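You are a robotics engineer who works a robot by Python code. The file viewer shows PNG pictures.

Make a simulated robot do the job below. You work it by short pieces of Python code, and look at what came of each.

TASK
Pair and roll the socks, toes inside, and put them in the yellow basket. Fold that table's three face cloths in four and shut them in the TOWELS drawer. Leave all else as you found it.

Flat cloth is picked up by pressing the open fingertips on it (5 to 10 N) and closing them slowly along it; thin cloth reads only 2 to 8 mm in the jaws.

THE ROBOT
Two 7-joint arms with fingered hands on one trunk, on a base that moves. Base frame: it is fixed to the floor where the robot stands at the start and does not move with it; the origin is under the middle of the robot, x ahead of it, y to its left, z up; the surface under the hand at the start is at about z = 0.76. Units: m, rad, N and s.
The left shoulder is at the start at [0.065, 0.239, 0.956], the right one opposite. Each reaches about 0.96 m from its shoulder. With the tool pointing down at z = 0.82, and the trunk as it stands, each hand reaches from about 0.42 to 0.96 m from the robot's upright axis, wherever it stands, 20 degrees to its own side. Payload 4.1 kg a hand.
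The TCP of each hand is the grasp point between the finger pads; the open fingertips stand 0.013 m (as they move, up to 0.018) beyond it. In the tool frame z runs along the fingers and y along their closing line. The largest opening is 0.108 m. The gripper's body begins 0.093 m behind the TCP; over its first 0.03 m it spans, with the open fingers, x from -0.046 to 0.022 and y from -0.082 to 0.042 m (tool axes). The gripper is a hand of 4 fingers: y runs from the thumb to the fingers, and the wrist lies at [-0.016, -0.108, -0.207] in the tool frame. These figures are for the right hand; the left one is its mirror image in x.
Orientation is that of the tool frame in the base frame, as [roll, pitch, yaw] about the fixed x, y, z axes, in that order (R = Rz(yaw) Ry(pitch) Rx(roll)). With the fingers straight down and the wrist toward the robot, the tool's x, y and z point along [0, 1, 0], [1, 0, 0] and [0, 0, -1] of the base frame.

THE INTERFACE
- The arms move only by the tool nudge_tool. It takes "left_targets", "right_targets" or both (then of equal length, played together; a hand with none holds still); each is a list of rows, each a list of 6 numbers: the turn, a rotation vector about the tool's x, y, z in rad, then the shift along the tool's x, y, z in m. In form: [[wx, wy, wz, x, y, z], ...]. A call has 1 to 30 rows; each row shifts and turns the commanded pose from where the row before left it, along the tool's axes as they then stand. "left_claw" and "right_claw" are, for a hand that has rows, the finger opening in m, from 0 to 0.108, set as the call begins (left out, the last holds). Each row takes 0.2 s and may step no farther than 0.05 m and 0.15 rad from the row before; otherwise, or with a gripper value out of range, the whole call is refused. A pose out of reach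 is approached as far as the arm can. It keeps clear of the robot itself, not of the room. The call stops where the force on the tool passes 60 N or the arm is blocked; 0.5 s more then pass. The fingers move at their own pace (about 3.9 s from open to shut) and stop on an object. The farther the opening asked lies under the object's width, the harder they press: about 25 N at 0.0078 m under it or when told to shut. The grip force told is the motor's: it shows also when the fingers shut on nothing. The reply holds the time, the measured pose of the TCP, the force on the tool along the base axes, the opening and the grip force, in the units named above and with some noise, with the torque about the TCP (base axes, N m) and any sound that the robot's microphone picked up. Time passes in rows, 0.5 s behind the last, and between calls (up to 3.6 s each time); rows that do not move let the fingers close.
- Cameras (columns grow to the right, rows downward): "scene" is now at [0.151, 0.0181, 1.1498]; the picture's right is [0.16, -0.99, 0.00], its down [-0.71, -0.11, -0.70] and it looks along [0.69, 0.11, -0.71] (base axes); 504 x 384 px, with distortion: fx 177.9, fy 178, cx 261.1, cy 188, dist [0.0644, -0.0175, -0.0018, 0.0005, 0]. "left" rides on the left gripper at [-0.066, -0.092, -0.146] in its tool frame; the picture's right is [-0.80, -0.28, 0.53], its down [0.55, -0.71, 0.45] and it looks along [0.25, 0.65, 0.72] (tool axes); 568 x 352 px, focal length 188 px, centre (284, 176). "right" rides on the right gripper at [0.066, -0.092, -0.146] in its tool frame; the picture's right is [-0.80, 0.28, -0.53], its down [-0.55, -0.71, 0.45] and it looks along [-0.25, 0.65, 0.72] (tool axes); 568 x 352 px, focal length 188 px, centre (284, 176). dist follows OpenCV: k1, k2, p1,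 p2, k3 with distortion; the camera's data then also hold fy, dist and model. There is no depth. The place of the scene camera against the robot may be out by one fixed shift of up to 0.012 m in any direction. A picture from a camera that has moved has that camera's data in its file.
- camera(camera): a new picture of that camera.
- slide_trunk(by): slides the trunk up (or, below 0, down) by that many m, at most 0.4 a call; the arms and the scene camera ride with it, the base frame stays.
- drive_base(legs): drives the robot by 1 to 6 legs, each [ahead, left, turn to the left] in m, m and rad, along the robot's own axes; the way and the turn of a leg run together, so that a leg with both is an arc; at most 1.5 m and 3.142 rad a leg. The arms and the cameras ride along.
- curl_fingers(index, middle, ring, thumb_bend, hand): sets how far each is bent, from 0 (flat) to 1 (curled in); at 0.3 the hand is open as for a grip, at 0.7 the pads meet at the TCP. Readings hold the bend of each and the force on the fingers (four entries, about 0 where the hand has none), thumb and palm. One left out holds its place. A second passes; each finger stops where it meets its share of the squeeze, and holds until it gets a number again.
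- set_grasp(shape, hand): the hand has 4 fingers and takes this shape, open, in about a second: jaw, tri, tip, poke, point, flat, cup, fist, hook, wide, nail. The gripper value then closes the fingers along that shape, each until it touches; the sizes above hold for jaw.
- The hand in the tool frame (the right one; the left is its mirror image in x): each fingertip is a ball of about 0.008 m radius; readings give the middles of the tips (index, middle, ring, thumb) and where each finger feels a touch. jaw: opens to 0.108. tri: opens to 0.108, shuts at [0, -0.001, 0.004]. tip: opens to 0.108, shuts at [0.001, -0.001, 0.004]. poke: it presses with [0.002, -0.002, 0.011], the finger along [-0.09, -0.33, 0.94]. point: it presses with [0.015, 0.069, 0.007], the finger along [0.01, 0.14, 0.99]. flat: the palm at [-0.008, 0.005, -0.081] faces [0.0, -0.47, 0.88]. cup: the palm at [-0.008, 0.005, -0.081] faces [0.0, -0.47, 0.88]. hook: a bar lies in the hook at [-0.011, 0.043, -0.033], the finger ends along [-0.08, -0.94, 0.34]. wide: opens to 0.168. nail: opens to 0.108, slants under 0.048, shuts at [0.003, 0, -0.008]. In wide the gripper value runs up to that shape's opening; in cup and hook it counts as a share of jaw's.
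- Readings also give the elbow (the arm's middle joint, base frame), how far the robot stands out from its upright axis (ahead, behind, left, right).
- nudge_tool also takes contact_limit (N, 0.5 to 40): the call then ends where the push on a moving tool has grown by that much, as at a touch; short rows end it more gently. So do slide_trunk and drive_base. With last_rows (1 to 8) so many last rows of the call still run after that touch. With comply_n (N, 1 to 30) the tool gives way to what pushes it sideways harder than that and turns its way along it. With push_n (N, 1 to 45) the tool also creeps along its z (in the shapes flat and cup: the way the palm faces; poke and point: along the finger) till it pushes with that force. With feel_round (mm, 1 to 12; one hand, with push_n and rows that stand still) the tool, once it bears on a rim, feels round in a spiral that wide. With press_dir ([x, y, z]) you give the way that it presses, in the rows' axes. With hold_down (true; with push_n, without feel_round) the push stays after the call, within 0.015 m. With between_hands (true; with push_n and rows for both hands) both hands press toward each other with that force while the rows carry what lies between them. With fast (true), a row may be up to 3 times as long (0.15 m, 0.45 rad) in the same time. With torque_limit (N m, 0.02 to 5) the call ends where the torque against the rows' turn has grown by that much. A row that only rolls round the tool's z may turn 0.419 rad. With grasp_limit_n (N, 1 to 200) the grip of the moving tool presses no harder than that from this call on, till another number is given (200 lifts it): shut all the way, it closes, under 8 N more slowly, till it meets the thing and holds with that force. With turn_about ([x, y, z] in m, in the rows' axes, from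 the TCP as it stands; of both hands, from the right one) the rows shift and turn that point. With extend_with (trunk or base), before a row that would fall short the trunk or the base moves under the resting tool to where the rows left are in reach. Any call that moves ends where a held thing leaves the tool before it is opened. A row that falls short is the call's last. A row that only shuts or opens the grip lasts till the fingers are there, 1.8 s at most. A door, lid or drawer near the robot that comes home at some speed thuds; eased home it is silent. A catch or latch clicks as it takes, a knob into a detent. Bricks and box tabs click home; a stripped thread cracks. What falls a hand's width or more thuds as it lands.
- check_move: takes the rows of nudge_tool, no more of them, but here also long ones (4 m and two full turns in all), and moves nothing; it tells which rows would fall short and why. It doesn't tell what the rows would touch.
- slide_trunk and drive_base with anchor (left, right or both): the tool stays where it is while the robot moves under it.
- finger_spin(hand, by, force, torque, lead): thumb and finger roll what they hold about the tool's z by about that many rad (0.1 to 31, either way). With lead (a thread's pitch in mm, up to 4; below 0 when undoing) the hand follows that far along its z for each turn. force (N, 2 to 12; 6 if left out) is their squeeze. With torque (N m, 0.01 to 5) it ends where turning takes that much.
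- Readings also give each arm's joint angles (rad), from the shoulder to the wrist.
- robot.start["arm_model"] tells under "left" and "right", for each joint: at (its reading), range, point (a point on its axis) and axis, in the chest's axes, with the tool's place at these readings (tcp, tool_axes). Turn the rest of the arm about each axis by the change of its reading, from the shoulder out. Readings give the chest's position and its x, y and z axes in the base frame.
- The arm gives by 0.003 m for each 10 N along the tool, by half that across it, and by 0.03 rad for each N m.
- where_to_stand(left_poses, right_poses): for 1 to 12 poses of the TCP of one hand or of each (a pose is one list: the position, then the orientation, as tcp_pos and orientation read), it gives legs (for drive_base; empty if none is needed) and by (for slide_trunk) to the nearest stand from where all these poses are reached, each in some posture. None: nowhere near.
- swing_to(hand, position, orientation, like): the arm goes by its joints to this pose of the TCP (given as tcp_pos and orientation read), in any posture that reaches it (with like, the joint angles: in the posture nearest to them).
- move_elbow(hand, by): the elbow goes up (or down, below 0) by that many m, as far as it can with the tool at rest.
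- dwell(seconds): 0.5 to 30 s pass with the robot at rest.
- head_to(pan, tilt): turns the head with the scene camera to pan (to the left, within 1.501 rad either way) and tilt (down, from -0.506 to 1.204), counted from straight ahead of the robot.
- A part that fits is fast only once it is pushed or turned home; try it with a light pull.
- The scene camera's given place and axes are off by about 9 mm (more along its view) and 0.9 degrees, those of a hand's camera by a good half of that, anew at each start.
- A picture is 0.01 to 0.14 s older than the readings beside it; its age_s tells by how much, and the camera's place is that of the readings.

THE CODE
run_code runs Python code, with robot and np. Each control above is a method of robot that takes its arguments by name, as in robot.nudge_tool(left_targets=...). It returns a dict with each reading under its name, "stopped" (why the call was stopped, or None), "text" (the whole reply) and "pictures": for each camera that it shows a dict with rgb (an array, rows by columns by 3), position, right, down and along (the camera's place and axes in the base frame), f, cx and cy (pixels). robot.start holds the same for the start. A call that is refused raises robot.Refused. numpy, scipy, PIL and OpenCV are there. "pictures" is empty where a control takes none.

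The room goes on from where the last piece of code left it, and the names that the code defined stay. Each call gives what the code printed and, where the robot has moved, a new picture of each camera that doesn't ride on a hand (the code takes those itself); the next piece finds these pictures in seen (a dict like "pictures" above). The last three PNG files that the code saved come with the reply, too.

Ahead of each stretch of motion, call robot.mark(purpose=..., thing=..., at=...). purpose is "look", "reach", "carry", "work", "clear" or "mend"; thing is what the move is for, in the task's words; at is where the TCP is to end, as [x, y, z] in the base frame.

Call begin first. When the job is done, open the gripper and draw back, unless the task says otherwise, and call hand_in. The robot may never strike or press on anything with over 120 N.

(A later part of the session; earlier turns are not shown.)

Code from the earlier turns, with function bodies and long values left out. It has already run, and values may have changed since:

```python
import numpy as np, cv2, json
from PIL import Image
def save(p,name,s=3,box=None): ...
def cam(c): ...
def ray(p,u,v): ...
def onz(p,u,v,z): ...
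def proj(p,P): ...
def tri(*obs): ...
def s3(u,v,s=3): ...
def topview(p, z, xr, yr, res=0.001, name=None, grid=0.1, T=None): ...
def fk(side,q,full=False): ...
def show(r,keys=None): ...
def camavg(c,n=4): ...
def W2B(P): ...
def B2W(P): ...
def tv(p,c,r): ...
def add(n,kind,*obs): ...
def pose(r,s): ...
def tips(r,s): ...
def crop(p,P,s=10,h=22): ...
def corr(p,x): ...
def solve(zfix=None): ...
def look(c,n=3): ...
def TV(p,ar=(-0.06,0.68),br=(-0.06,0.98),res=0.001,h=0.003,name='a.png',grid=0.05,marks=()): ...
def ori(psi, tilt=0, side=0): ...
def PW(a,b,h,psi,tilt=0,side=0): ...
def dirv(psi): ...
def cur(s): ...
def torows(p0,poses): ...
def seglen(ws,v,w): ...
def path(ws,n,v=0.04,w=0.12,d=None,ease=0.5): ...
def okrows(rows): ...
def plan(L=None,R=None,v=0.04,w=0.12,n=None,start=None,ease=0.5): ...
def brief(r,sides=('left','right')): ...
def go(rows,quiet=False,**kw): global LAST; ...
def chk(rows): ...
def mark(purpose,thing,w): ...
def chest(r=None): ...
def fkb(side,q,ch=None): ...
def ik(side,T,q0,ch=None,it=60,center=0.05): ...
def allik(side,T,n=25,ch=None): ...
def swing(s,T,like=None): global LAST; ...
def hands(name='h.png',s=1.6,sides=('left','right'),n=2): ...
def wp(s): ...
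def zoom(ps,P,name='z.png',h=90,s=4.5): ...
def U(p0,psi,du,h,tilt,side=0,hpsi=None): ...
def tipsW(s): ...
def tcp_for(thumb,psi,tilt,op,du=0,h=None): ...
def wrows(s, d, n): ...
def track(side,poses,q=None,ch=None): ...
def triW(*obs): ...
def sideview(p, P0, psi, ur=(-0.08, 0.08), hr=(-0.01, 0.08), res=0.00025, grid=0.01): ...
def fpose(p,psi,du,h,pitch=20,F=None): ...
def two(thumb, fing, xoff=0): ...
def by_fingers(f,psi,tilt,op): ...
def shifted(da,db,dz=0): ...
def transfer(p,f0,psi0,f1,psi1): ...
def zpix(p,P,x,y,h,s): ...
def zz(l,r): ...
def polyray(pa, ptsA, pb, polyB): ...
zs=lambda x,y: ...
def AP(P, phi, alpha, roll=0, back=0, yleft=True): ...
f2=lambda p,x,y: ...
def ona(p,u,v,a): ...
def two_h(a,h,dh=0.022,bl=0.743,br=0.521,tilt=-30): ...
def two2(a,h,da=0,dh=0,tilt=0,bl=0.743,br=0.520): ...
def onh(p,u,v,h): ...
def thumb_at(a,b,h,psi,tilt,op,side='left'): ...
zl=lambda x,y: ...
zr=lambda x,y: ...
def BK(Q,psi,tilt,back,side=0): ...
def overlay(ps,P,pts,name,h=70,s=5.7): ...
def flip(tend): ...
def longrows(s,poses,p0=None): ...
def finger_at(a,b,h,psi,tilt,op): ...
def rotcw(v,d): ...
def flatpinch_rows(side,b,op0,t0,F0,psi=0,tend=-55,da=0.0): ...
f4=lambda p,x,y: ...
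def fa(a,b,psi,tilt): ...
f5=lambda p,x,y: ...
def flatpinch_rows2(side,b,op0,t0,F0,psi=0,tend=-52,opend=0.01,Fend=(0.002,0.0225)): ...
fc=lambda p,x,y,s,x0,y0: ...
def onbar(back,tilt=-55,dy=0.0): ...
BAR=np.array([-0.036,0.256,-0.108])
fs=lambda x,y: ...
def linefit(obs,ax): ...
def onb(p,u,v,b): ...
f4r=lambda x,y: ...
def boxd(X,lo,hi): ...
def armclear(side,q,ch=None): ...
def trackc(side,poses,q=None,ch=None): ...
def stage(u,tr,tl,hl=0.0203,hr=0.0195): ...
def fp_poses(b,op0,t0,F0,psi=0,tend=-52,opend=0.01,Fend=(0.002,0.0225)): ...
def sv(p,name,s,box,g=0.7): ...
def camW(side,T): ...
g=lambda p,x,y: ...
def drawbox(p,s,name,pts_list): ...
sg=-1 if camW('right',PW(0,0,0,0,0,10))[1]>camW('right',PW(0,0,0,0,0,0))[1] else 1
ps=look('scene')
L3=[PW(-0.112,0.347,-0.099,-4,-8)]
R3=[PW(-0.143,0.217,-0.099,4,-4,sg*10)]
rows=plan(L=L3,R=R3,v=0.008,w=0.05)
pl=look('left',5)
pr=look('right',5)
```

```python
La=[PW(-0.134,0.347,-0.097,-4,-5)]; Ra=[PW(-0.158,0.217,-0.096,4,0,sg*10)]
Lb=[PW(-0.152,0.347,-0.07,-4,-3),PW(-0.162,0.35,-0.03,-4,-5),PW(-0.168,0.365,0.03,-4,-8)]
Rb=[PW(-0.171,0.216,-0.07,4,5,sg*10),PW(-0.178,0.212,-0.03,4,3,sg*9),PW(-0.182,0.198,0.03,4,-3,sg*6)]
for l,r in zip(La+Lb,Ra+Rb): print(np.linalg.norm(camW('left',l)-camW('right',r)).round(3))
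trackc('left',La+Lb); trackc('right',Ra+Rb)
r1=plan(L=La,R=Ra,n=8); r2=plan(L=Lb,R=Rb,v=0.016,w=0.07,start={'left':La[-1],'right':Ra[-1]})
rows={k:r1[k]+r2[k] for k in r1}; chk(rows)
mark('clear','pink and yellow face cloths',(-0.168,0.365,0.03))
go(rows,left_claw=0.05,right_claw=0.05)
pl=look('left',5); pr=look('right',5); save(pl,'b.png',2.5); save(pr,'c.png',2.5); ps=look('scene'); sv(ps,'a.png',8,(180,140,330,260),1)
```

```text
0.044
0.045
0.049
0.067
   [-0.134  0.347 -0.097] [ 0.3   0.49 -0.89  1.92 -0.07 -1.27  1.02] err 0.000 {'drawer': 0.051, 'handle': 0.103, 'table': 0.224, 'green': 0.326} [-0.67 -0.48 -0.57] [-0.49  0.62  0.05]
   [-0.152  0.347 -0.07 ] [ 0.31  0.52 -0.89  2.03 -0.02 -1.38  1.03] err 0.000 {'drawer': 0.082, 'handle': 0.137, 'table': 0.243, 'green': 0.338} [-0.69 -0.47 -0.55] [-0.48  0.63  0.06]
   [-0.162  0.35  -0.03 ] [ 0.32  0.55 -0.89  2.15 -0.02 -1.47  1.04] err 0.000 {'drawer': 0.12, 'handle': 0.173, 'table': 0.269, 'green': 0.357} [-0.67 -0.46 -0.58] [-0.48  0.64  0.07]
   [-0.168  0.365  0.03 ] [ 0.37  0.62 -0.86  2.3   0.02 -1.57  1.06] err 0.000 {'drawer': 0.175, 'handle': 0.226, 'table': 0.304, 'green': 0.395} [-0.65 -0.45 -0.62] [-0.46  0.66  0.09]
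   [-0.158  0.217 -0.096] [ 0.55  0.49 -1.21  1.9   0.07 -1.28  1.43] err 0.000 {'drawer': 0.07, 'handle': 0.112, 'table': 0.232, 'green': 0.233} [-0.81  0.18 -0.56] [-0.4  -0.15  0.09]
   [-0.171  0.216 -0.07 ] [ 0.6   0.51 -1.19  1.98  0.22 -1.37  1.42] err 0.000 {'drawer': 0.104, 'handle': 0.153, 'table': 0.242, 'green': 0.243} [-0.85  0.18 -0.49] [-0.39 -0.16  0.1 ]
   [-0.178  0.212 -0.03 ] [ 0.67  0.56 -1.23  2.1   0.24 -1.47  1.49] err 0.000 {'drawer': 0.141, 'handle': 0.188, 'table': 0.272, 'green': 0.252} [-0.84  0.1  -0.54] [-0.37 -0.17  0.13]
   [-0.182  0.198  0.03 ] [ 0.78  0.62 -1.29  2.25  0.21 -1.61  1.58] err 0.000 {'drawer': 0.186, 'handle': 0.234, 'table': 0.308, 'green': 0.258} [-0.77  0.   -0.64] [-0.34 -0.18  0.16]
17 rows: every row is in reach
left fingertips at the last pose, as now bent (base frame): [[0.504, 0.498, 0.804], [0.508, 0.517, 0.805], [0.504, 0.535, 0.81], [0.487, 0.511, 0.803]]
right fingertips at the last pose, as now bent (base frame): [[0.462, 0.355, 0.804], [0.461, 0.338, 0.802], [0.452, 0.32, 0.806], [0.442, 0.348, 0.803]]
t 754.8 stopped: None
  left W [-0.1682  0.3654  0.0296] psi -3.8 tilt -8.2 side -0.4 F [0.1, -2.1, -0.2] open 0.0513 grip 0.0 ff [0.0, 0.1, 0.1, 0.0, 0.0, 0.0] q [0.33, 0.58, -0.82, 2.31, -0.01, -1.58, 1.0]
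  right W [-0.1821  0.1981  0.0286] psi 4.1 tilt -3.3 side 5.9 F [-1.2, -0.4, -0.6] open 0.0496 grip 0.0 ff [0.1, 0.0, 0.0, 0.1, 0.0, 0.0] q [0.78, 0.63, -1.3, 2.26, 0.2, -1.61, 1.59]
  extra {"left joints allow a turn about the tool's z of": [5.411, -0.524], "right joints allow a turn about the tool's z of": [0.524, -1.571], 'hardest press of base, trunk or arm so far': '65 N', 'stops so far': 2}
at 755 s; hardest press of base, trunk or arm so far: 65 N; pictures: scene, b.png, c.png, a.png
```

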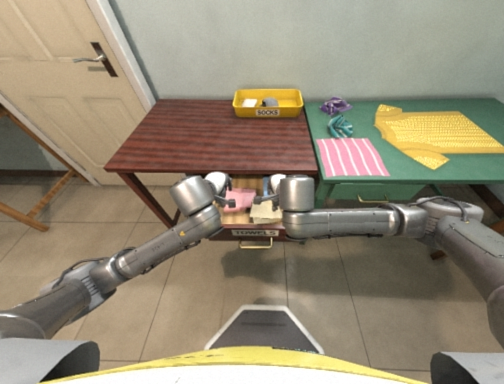

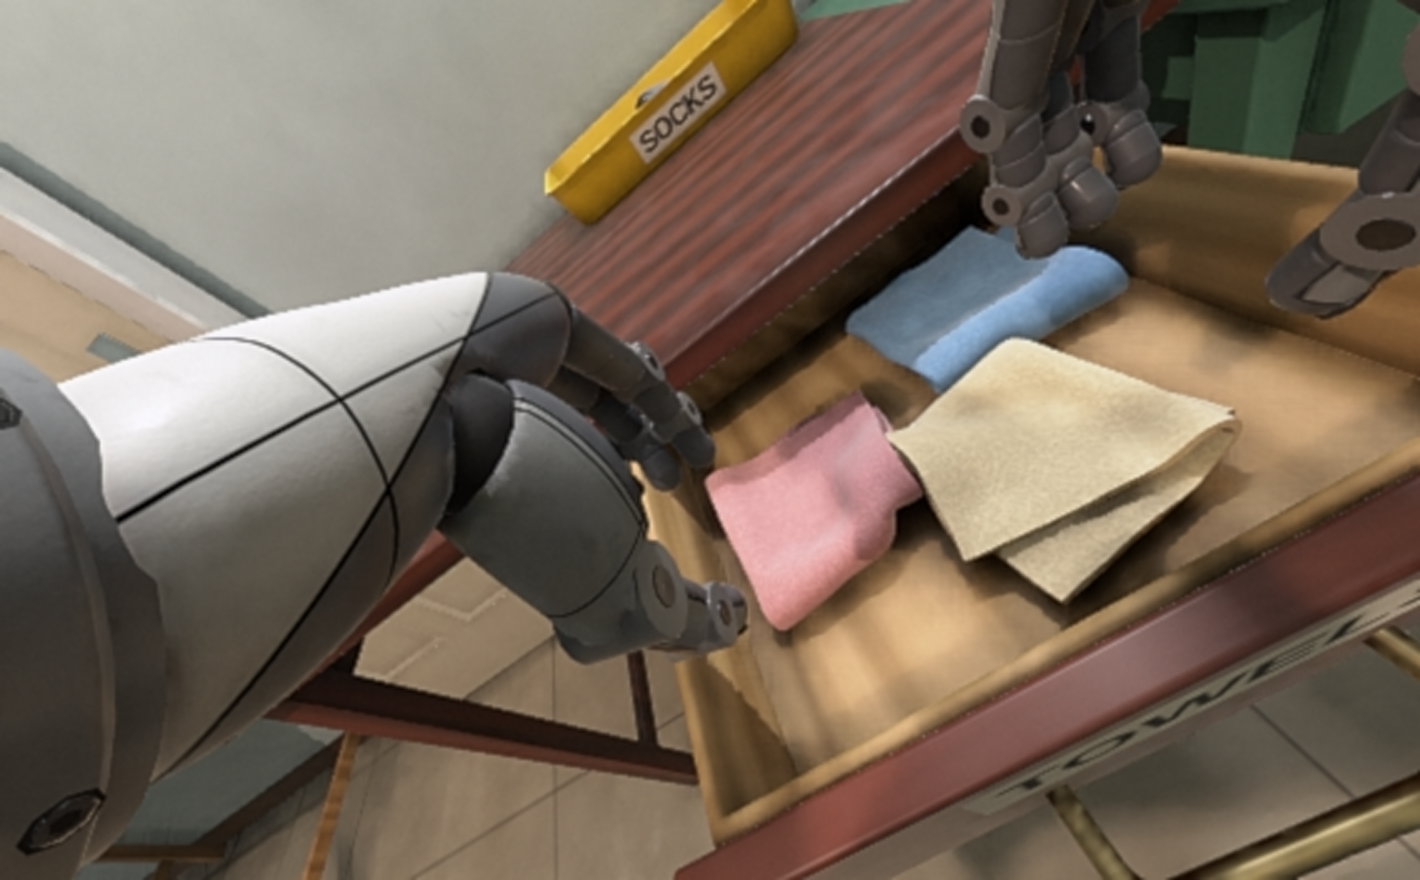

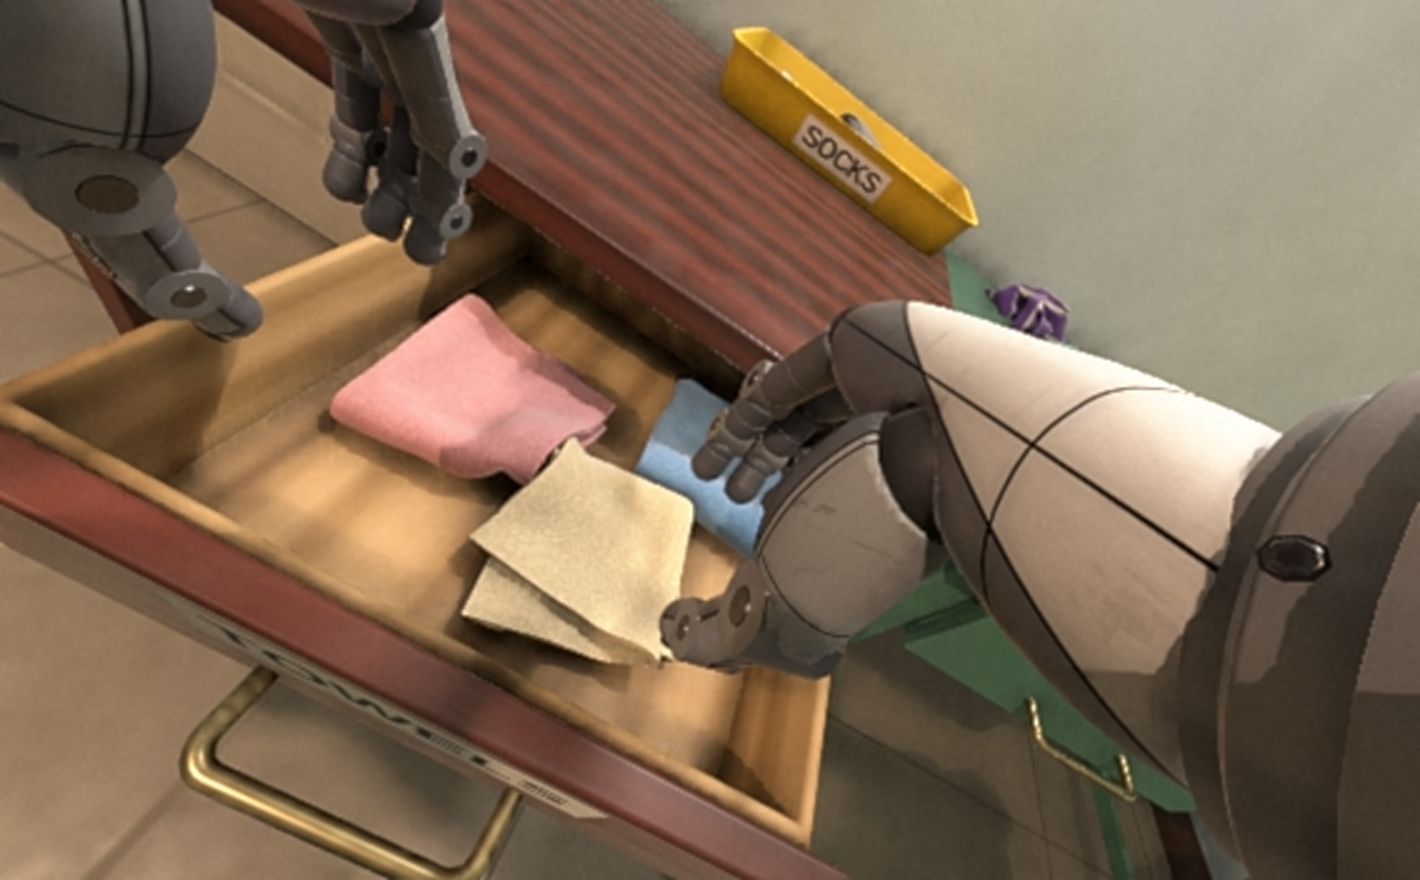

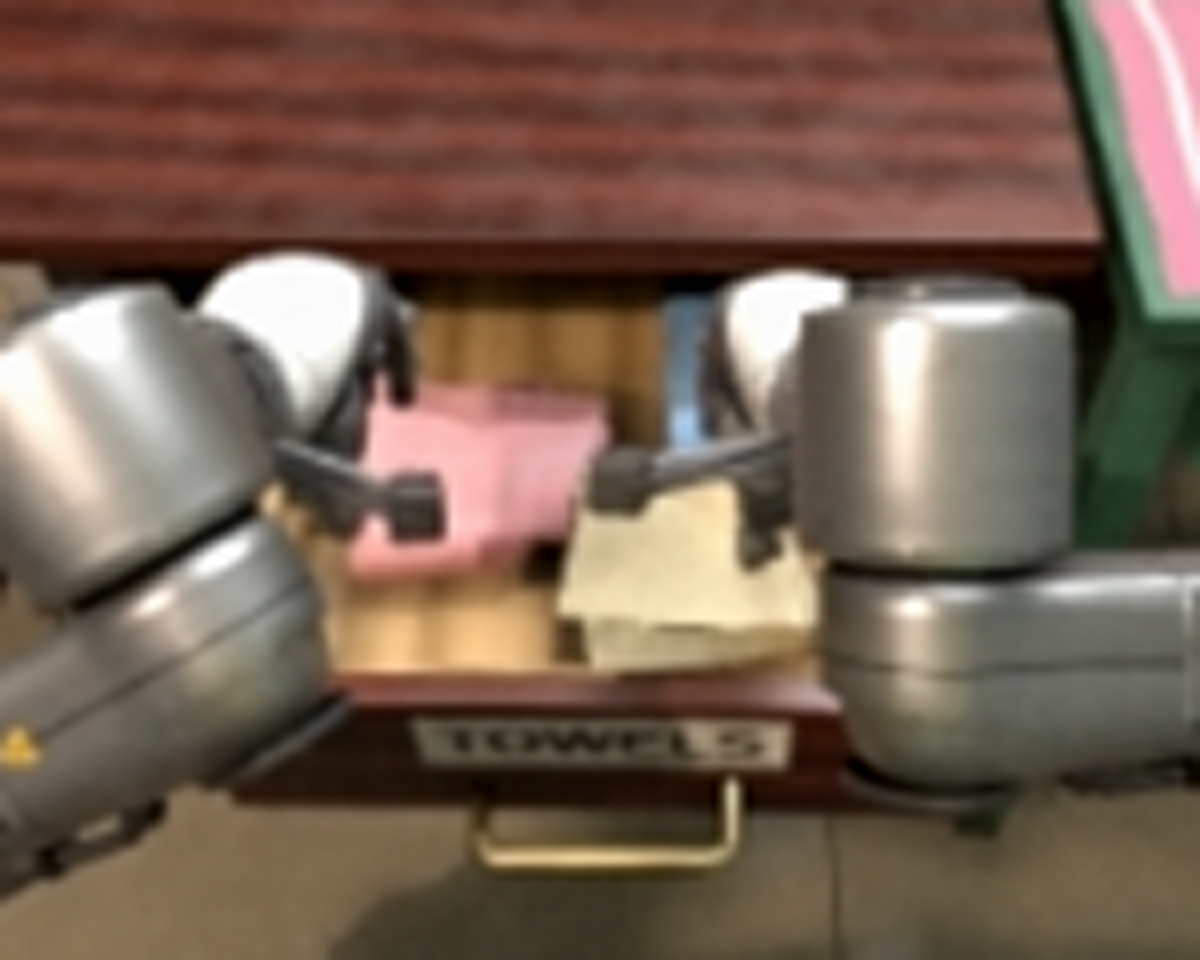

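```python
pl=look('left',8); pr=look('right',8)
sv(pl,'b.png',7,(270,80,510,265),0.9); sv(pr,'c.png',9,(120,105,310,280),0.9)
a1=TV(pl,(-0.25,0.08),(0.08,0.44),0.0004,-0.108,None,0.02); a2=TV(pr,(-0.25,0.08),(0.08,0.44),0.0004,-0.108,None,0.02)
Image.fromarray(np.hstack([a1,a2])).save('a.png')
print('yellow top corner',triW(g(pl,967,560),g(pr,471,538)))
print('yellow l2 corner',triW(g(pl,1065,603),g(pr,462,613)))
print('link peak',triW(g(pl,889,435),g(pr,574,438)))
print('pink far right',triW(g(pl,862,399),g(pr,615,406)))
print('pink far left',triW(g(pl,707,480),g(pr,470,295)))
print('pink near left',triW(g(pl,782,630),g(pr,332,408)))
```

```text
yellow top corner (array([-0.1706,  0.2882, -0.1074]), [0.0009, 0.0009])
yellow l2 corner (array([-0.2067,  0.2671, -0.1119]), [0.0002, 0.0002])
link peak (array([-0.0844,  0.2759, -0.0934]), [0.0004, 0.0004])
pink far right (array([-0.0205,  0.269 , -0.1165]), [0.0024, 0.0024])
pink far left (array([-0.0238,  0.3996, -0.0913]), [0.0009, 0.0009])
pink near left (array([-0.1456,  0.398 , -0.1113]), [0.001, 0.001])
at 755 s; hardest press of base, trunk or arm so far: 65 N; pictures: b.png, c.png, a.png
```

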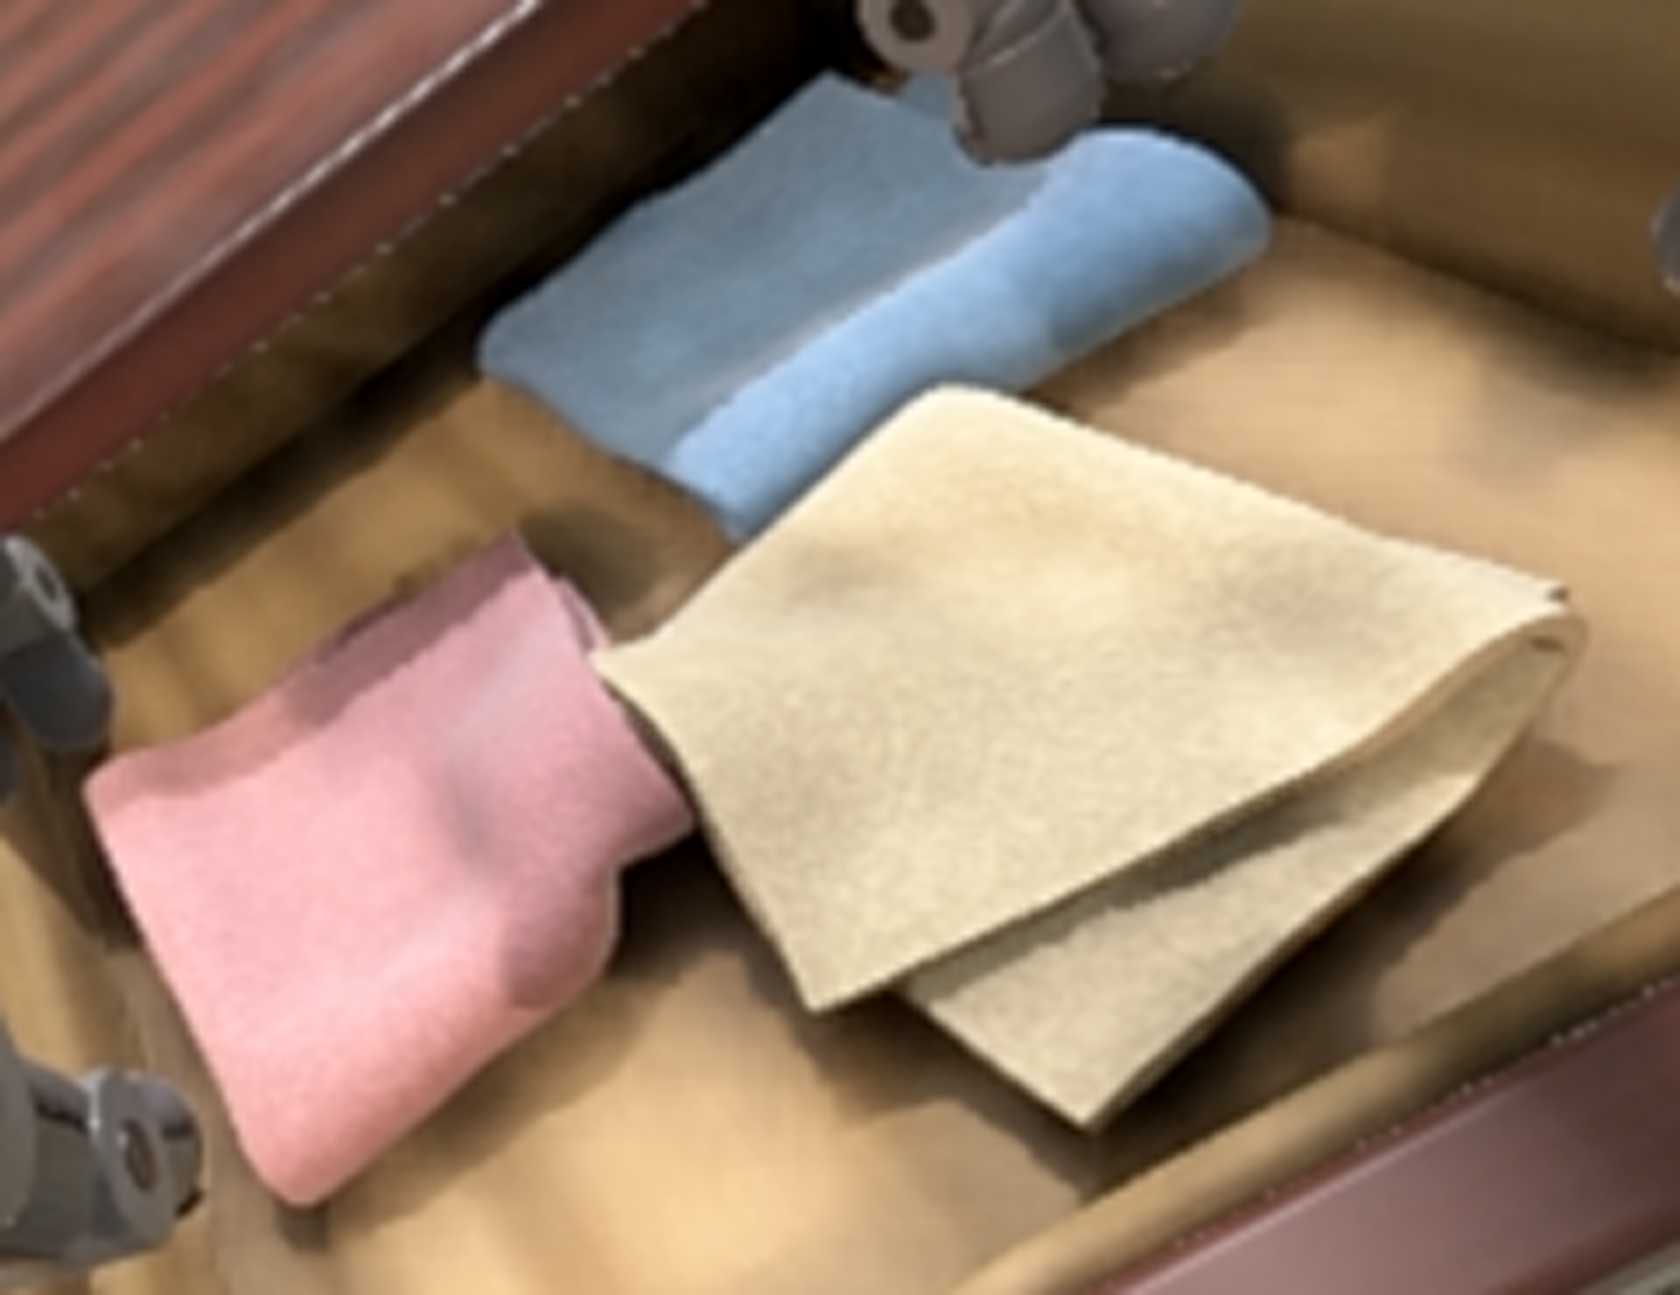

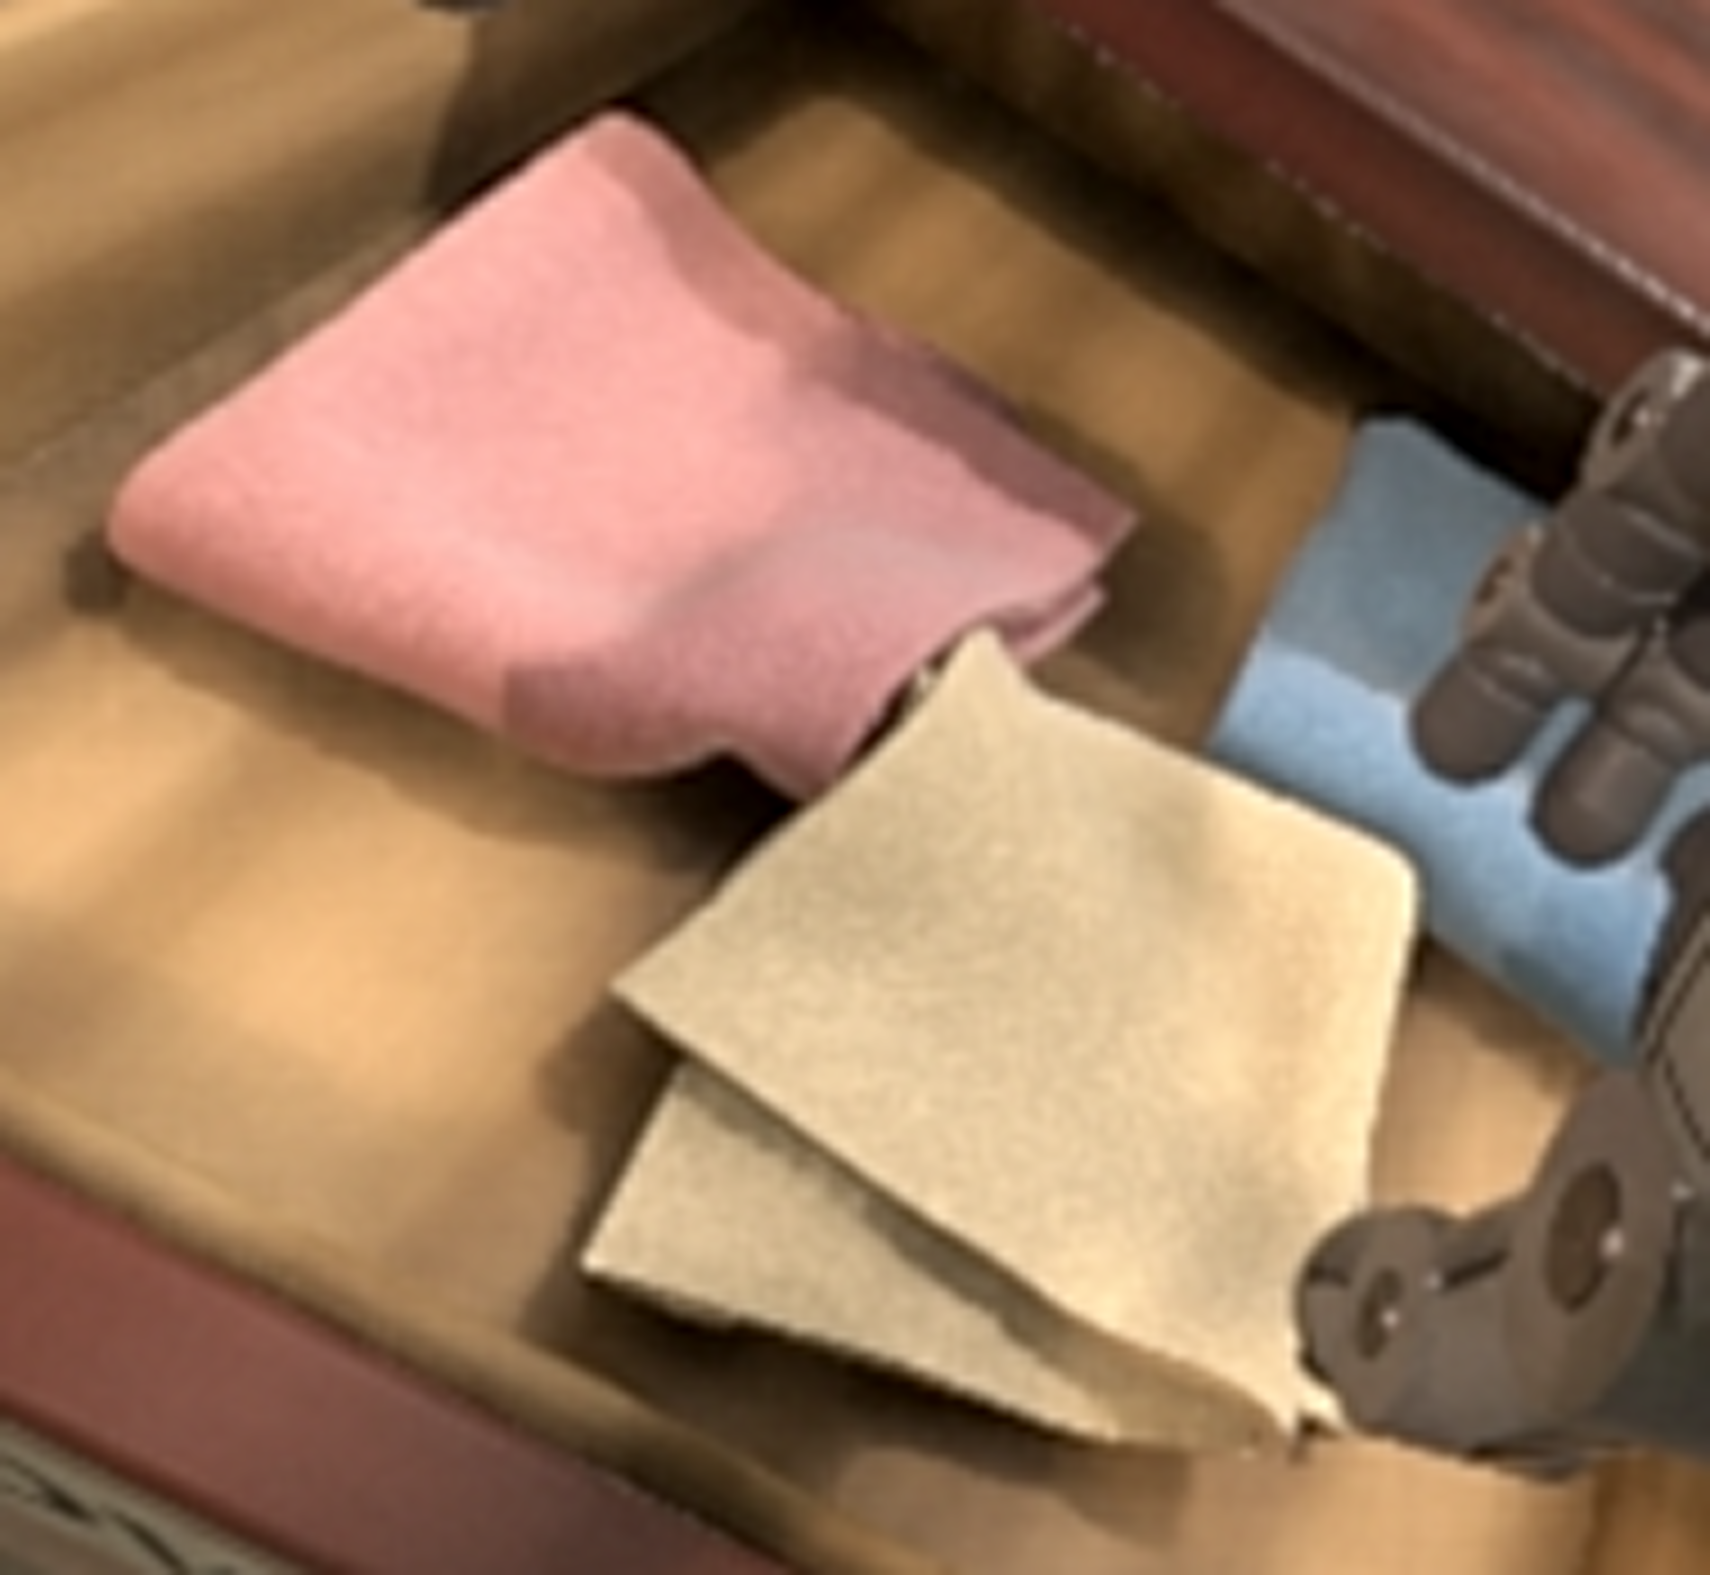

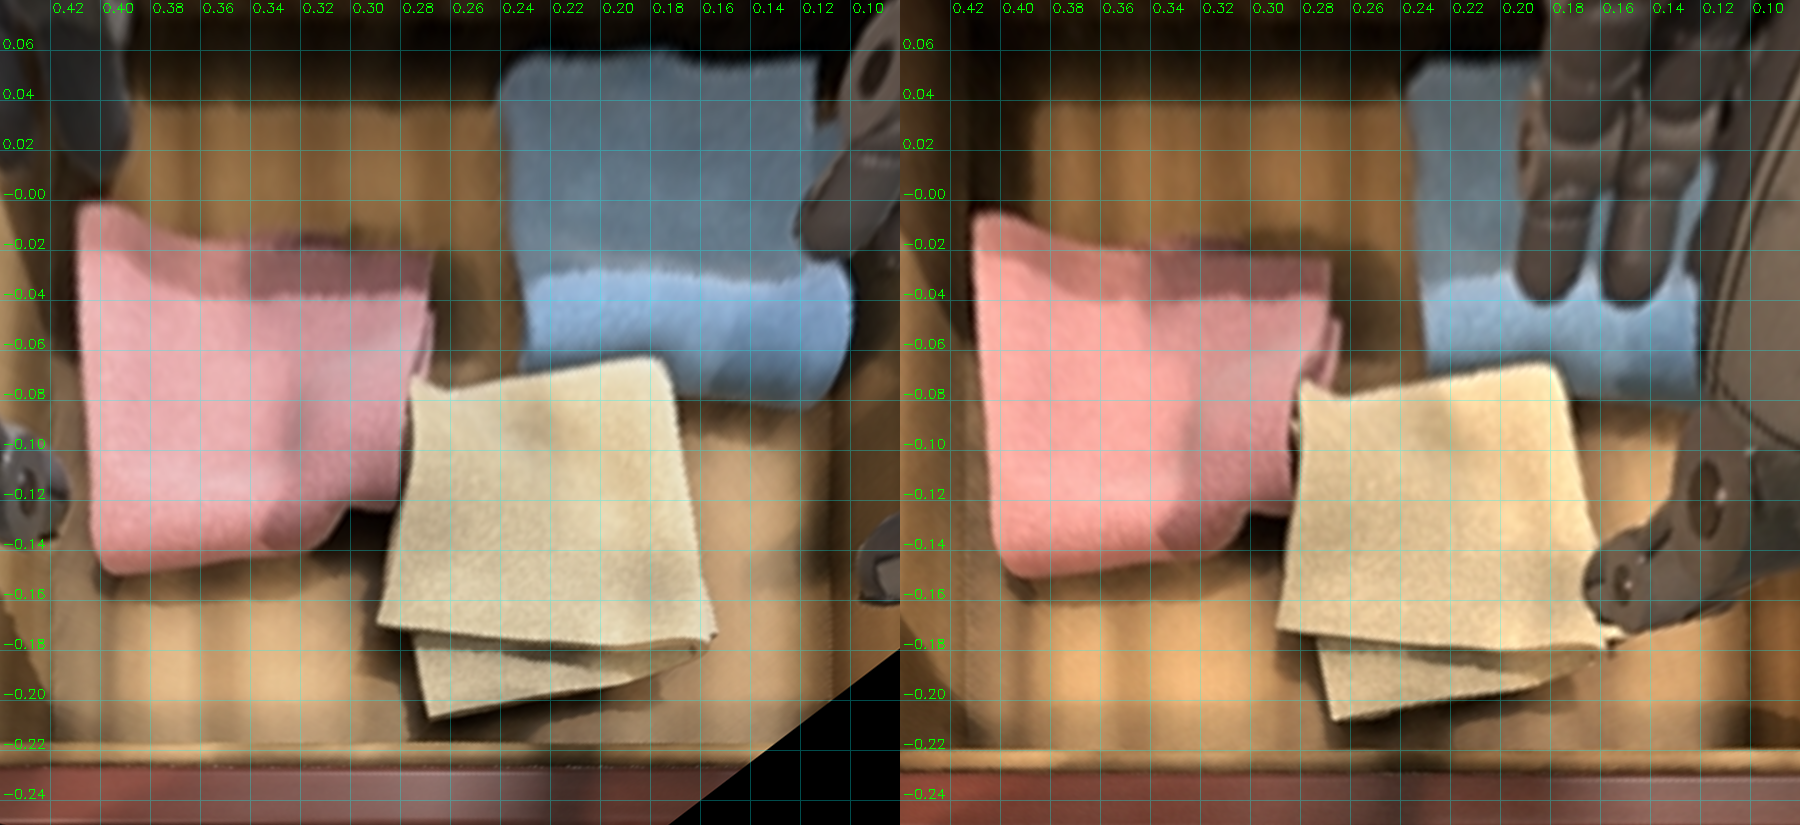

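```python
print('BAR',BAR)
# bar seen in the right camera: two points on its axis; intersect with h=-0.108
for x,y in ((215,780),(330,830),(440,872)): print(onh(*g(pr,x,y),-0.108))
for x,y in ((1260,860),(1400,800)): print(onh(*g(pl,x,y),-0.108))
def barpose(a,tilt,back=0.0,b=0.266):
    R=ori(0,tilt); return (W2B([a,b,BAR[2]])+R[:,2]*(0.003-back),R)
for tl in (-35,-45,-52):
    P=[PW(-0.26,0.225,0.02,2,tl*0.5),barpose(-0.30,tl,0.06),barpose(-0.30,tl,-0.003),barpose(-0.17,-48,-0.003),barpose(-0.036,-52,-0.003)]
    print(tl, robot.check_move(right_targets=longrows('right',P))['text'][:600])
```

```text
BAR [-0.036  0.256 -0.108]
[-0.2978  0.303  -0.108 ]
[-0.2971  0.2571 -0.108 ]
[-0.295   0.2111 -0.108 ]
[-0.2954  0.2798 -0.108 ]
[-0.2951  0.2377 -0.108 ]
-35 every row is in reach
right fingertips at the last pose, as now bent (base frame): [[0.641, 0.393, 0.691], [0.638, 0.375, 0.69], [0.632, 0.358, 0.693], [0.598, 0.388, 0.64]]
-45 every row is in reach
right fingertips at the last pose, as now bent (base frame): [[0.641, 0.393, 0.691], [0.638, 0.375, 0.69], [0.632, 0.358, 0.693], [0.599, 0.388, 0.639]]
-52 every row is in reach
right fingertips at the last pose, as now bent (base frame): [[0.641, 0.393, 0.691], [0.638, 0.375, 0.69], [0.632, 0.358, 0.693], [0.599, 0.388, 0.64]]
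at 755 s; hardest press of base, trunk or arm so far: 65 N; pictures: scene
```

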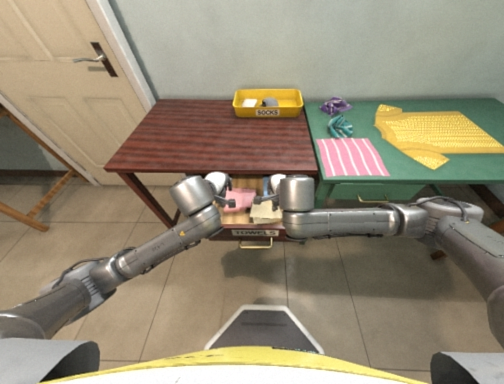

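```python
BA=-0.2965; BB=0.265
Rp=[PW(-0.265,0.232,0.018,2,-24,sg*2),barpose(BA,-43,0.055,BB),barpose(BA,-45,-0.003,BB)]
Lp=[PW(-0.22,0.45,0.045,-8,-15),PW(-0.28,0.54,0.04,-12,-22),PW(-0.30,0.57,0.03,-14,-25)]
rows=plan(L=Lp,R=Rp,v=0.028,w=0.11); chk(rows)
trackc('left',Lp); qr=trackc('right',Rp)
Pp=[barpose(-0.2,-48,-0.003,BB),barpose(-0.12,-52,-0.003,BB),barpose(-0.036,-52,-0.003,BB)]
r2=plan(R=Pp,v=0.025,start={'right':Rp[-1]})
print(robot.check_move(right_targets=(rows['right_targets']+r2['right_targets'])[:30])['text'])
trackc('right',Pp,qr)
print(robot.start['arm_model']['right']['range'])
```

```text
10 rows: every row is in reach
left fingertips at the last pose, as now bent (base frame): [[0.427, 0.711, 0.82], [0.434, 0.729, 0.82], [0.439, 0.745, 0.824], [0.376, 0.747, 0.793]]
right fingertips at the last pose, as now bent (base frame): [[0.386, 0.435, 0.687], [0.383, 0.416, 0.687], [0.378, 0.4, 0.69], [0.338, 0.431, 0.641]]
   [-0.22   0.45   0.045] [ 0.11  0.93 -0.77  2.49 -0.07 -1.27  1.07] err 0.000 {'drawer': 0.199, 'handle': 0.256, 'table': 0.368, 'green': 0.506} [-0.6  -0.4  -0.69] [-0.56  0.76  0.14]
   [-0.28  0.54  0.04] [-0.3   1.37 -0.65  2.42 -0.51 -0.7   1.57] err 0.000 {'drawer': 0.234, 'handle': 0.304, 'table': 0.431, 'green': 0.624} [-0.5   0.1  -0.86] [-0.66  0.83  0.29]
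   [-0.3   0.57  0.03] [-0.54  1.36 -0.42  2.3  -0.77 -0.47  1.77] err 0.000 {'drawer': 0.252, 'handle': 0.324, 'table': 0.451, 'green': 0.665} [-0.4   0.31 -0.86] [-0.71  0.83  0.3 ]
   [-0.265  0.232  0.018] [-0.02  0.11 -1.08  2.15 -0.83 -1.4   0.93] err 0.000 {'drawer': 0.196, 'handle': 0.219, 'table': 0.404, 'green': 0.426} [-0.41  0.61 -0.68] [-0.62 -0.03 -0.01]
   [-0.332  0.265 -0.07 ] [-0.19  0.18 -1.22  1.73 -1.52 -1.17  1.58] err 0.000 {'drawer': 0.225, 'handle': 0.187, 'table': 0.477, 'green': 0.517} [-0.17 -0.01 -0.98] [-0.69 -0.05  0.  ]
   [-0.292  0.265 -0.112] [-0.09  0.18 -1.19  1.55 -1.53 -1.15  1.75] err 0.000 {'drawer': 0.187, 'handle': 0.137, 'table': 0.441, 'green': 0.486} [-0.14 -0.17 -0.98] [-0.65 -0.05 -0.  ]
every row is in reach
right fingertips at the last pose, as now bent (base frame): [[0.641, 0.392, 0.691], [0.637, 0.373, 0.69], [0.632, 0.357, 0.693], [0.598, 0.387, 0.639]]
   [-0.196  0.265 -0.112] [ 0.1   0.15 -1.12  1.4  -1.45 -1.1   1.82] err 0.000 {'drawer': 0.092, 'handle': 0.042, 'table': 0.347, 'green': 0.407} [-0.08 -0.24 -0.97] [-0.57 -0.04 -0.  ]
   [-0.115  0.265 -0.112] [ 0.27  0.13 -1.1   1.21 -1.43 -1.08  1.96] err 0.000 {'drawer': 0.013, 'handle': -0.014, 'table': 0.272, 'green': 0.339} [-0.02 -0.38 -0.92] [-0.5  -0.03  0.01]
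   [-0.031  0.265 -0.112] [ 0.45  0.1  -1.09  0.99 -1.35 -1.02  2.08] err 0.000 {'drawer': -0.027, 'handle': -0.033, 'table': 0.191, 'green': 0.267} [-0.02 -0.48 -0.88] [-0.44 -0.01  0.04]
[[-1.15192, 2.96706], [-0.40143, 2.56563], [-2.56563, 2.56563], [0.03491, 2.51327], [-2.86234, 2.86234], [-2.00713, 2.00713], [-3.00197, 3.00197]]
at 755 s; hardest press of base, trunk or arm so far: 65 N; pictures: scene
```

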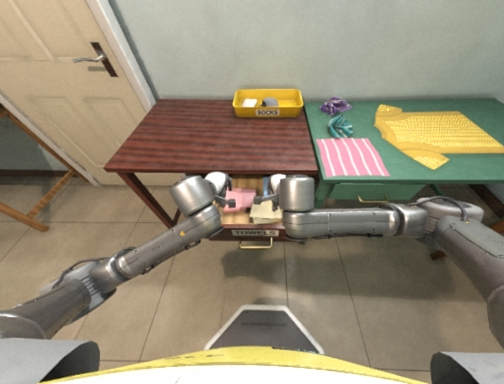

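```python
Lp=[PW(-0.18,0.45,0.035,-6,-12),PW(-0.2,0.53,0.025,-8,-16),PW(-0.205,0.56,0.02,-9,-18)]
trackc('left',Lp)
rows=plan(L=Lp,R=Rp,v=0.026,w=0.10); chk(rows)
mark('reach','TOWELS drawer handle',(BA,BB,-0.108))
go(rows,right_claw=0.04)
print(tipsW('right').round(4))
pr=look('right',4); save(pr,'c.png',2.5); ps=look('scene'); save(ps,'a.png',3)
```

```text
[-0.18   0.45   0.035] [ 0.2   0.87 -0.74  2.39  0.05 -1.32  1.03] err 0.000 {'drawer': 0.177, 'handle': 0.247, 'table': 0.323, 'green': 0.475} [-0.61 -0.45 -0.65] [-0.53  0.74  0.13]
   [-0.2    0.53   0.025] [ 0.01  1.16 -0.68  2.35 -0.03 -0.92  1.19] err 0.000 {'drawer': 0.174, 'handle': 0.267, 'table': 0.342, 'green': 0.554} [-0.61 -0.29 -0.74] [-0.6   0.81  0.21]
   [-0.205  0.56   0.02 ] [-0.05  1.29 -0.69  2.29 -0.16 -0.74  1.35] err 0.000 {'drawer': 0.178, 'handle': 0.28, 'table': 0.348, 'green': 0.585} [-0.59 -0.13 -0.8 ] [-0.61  0.83  0.25]
11 rows: every row is in reach
left fingertips at the last pose, as now bent (base frame): [[0.521, 0.688, 0.806], [0.527, 0.706, 0.806], [0.532, 0.723, 0.81], [0.465, 0.719, 0.787]]
right fingertips at the last pose, as now bent (base frame): [[0.386, 0.435, 0.687], [0.383, 0.416, 0.687], [0.378, 0.4, 0.69], [0.338, 0.431, 0.642]]
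t 758.1 stopped: None
  left W [-0.2043  0.5598  0.0207] psi -9.1 tilt -18.0 side 0.3 F [0.8, -2.1, 0.0] open 0.0513 grip 0.1 ff [0.1, 0.0, 0.1, 0.1, 0.1, 0.0] q [-0.18, 1.02, -0.42, 2.34, 0.07, -0.85, 0.9]
  right W [-0.2947  0.2653 -0.1113] psi -0.3 tilt -45.3 side -0.1 F [-9.4, 0.8, -1.9] open 0.0403 grip 0.0 ff [0.0, 8.4, 0.0, 0.1, 0.1, 0.1] q [0.31, 0.26, -1.66, 1.58, -1.13, -1.64, 1.86]
  extra {'right_touch': [None, [-0.0084, 0.0456, -0.0006], None, None], "left joints allow a turn about the tool's z of": [0.873, -1.92], "right joints allow a turn about the tool's z of": [1.222, -2.967], 'hardest press of base, trunk or arm so far': '65 N', 'stops so far': 2}
[[-0.273   0.2734 -0.0953]
 [-0.2747  0.2551 -0.0961]
 [-0.2752  0.2385 -0.0911]
 [-0.3122  0.2638 -0.1338]]
at 758 s; hardest press of base, trunk or arm so far: 65 N; pictures: scene, c.png, a.png
```

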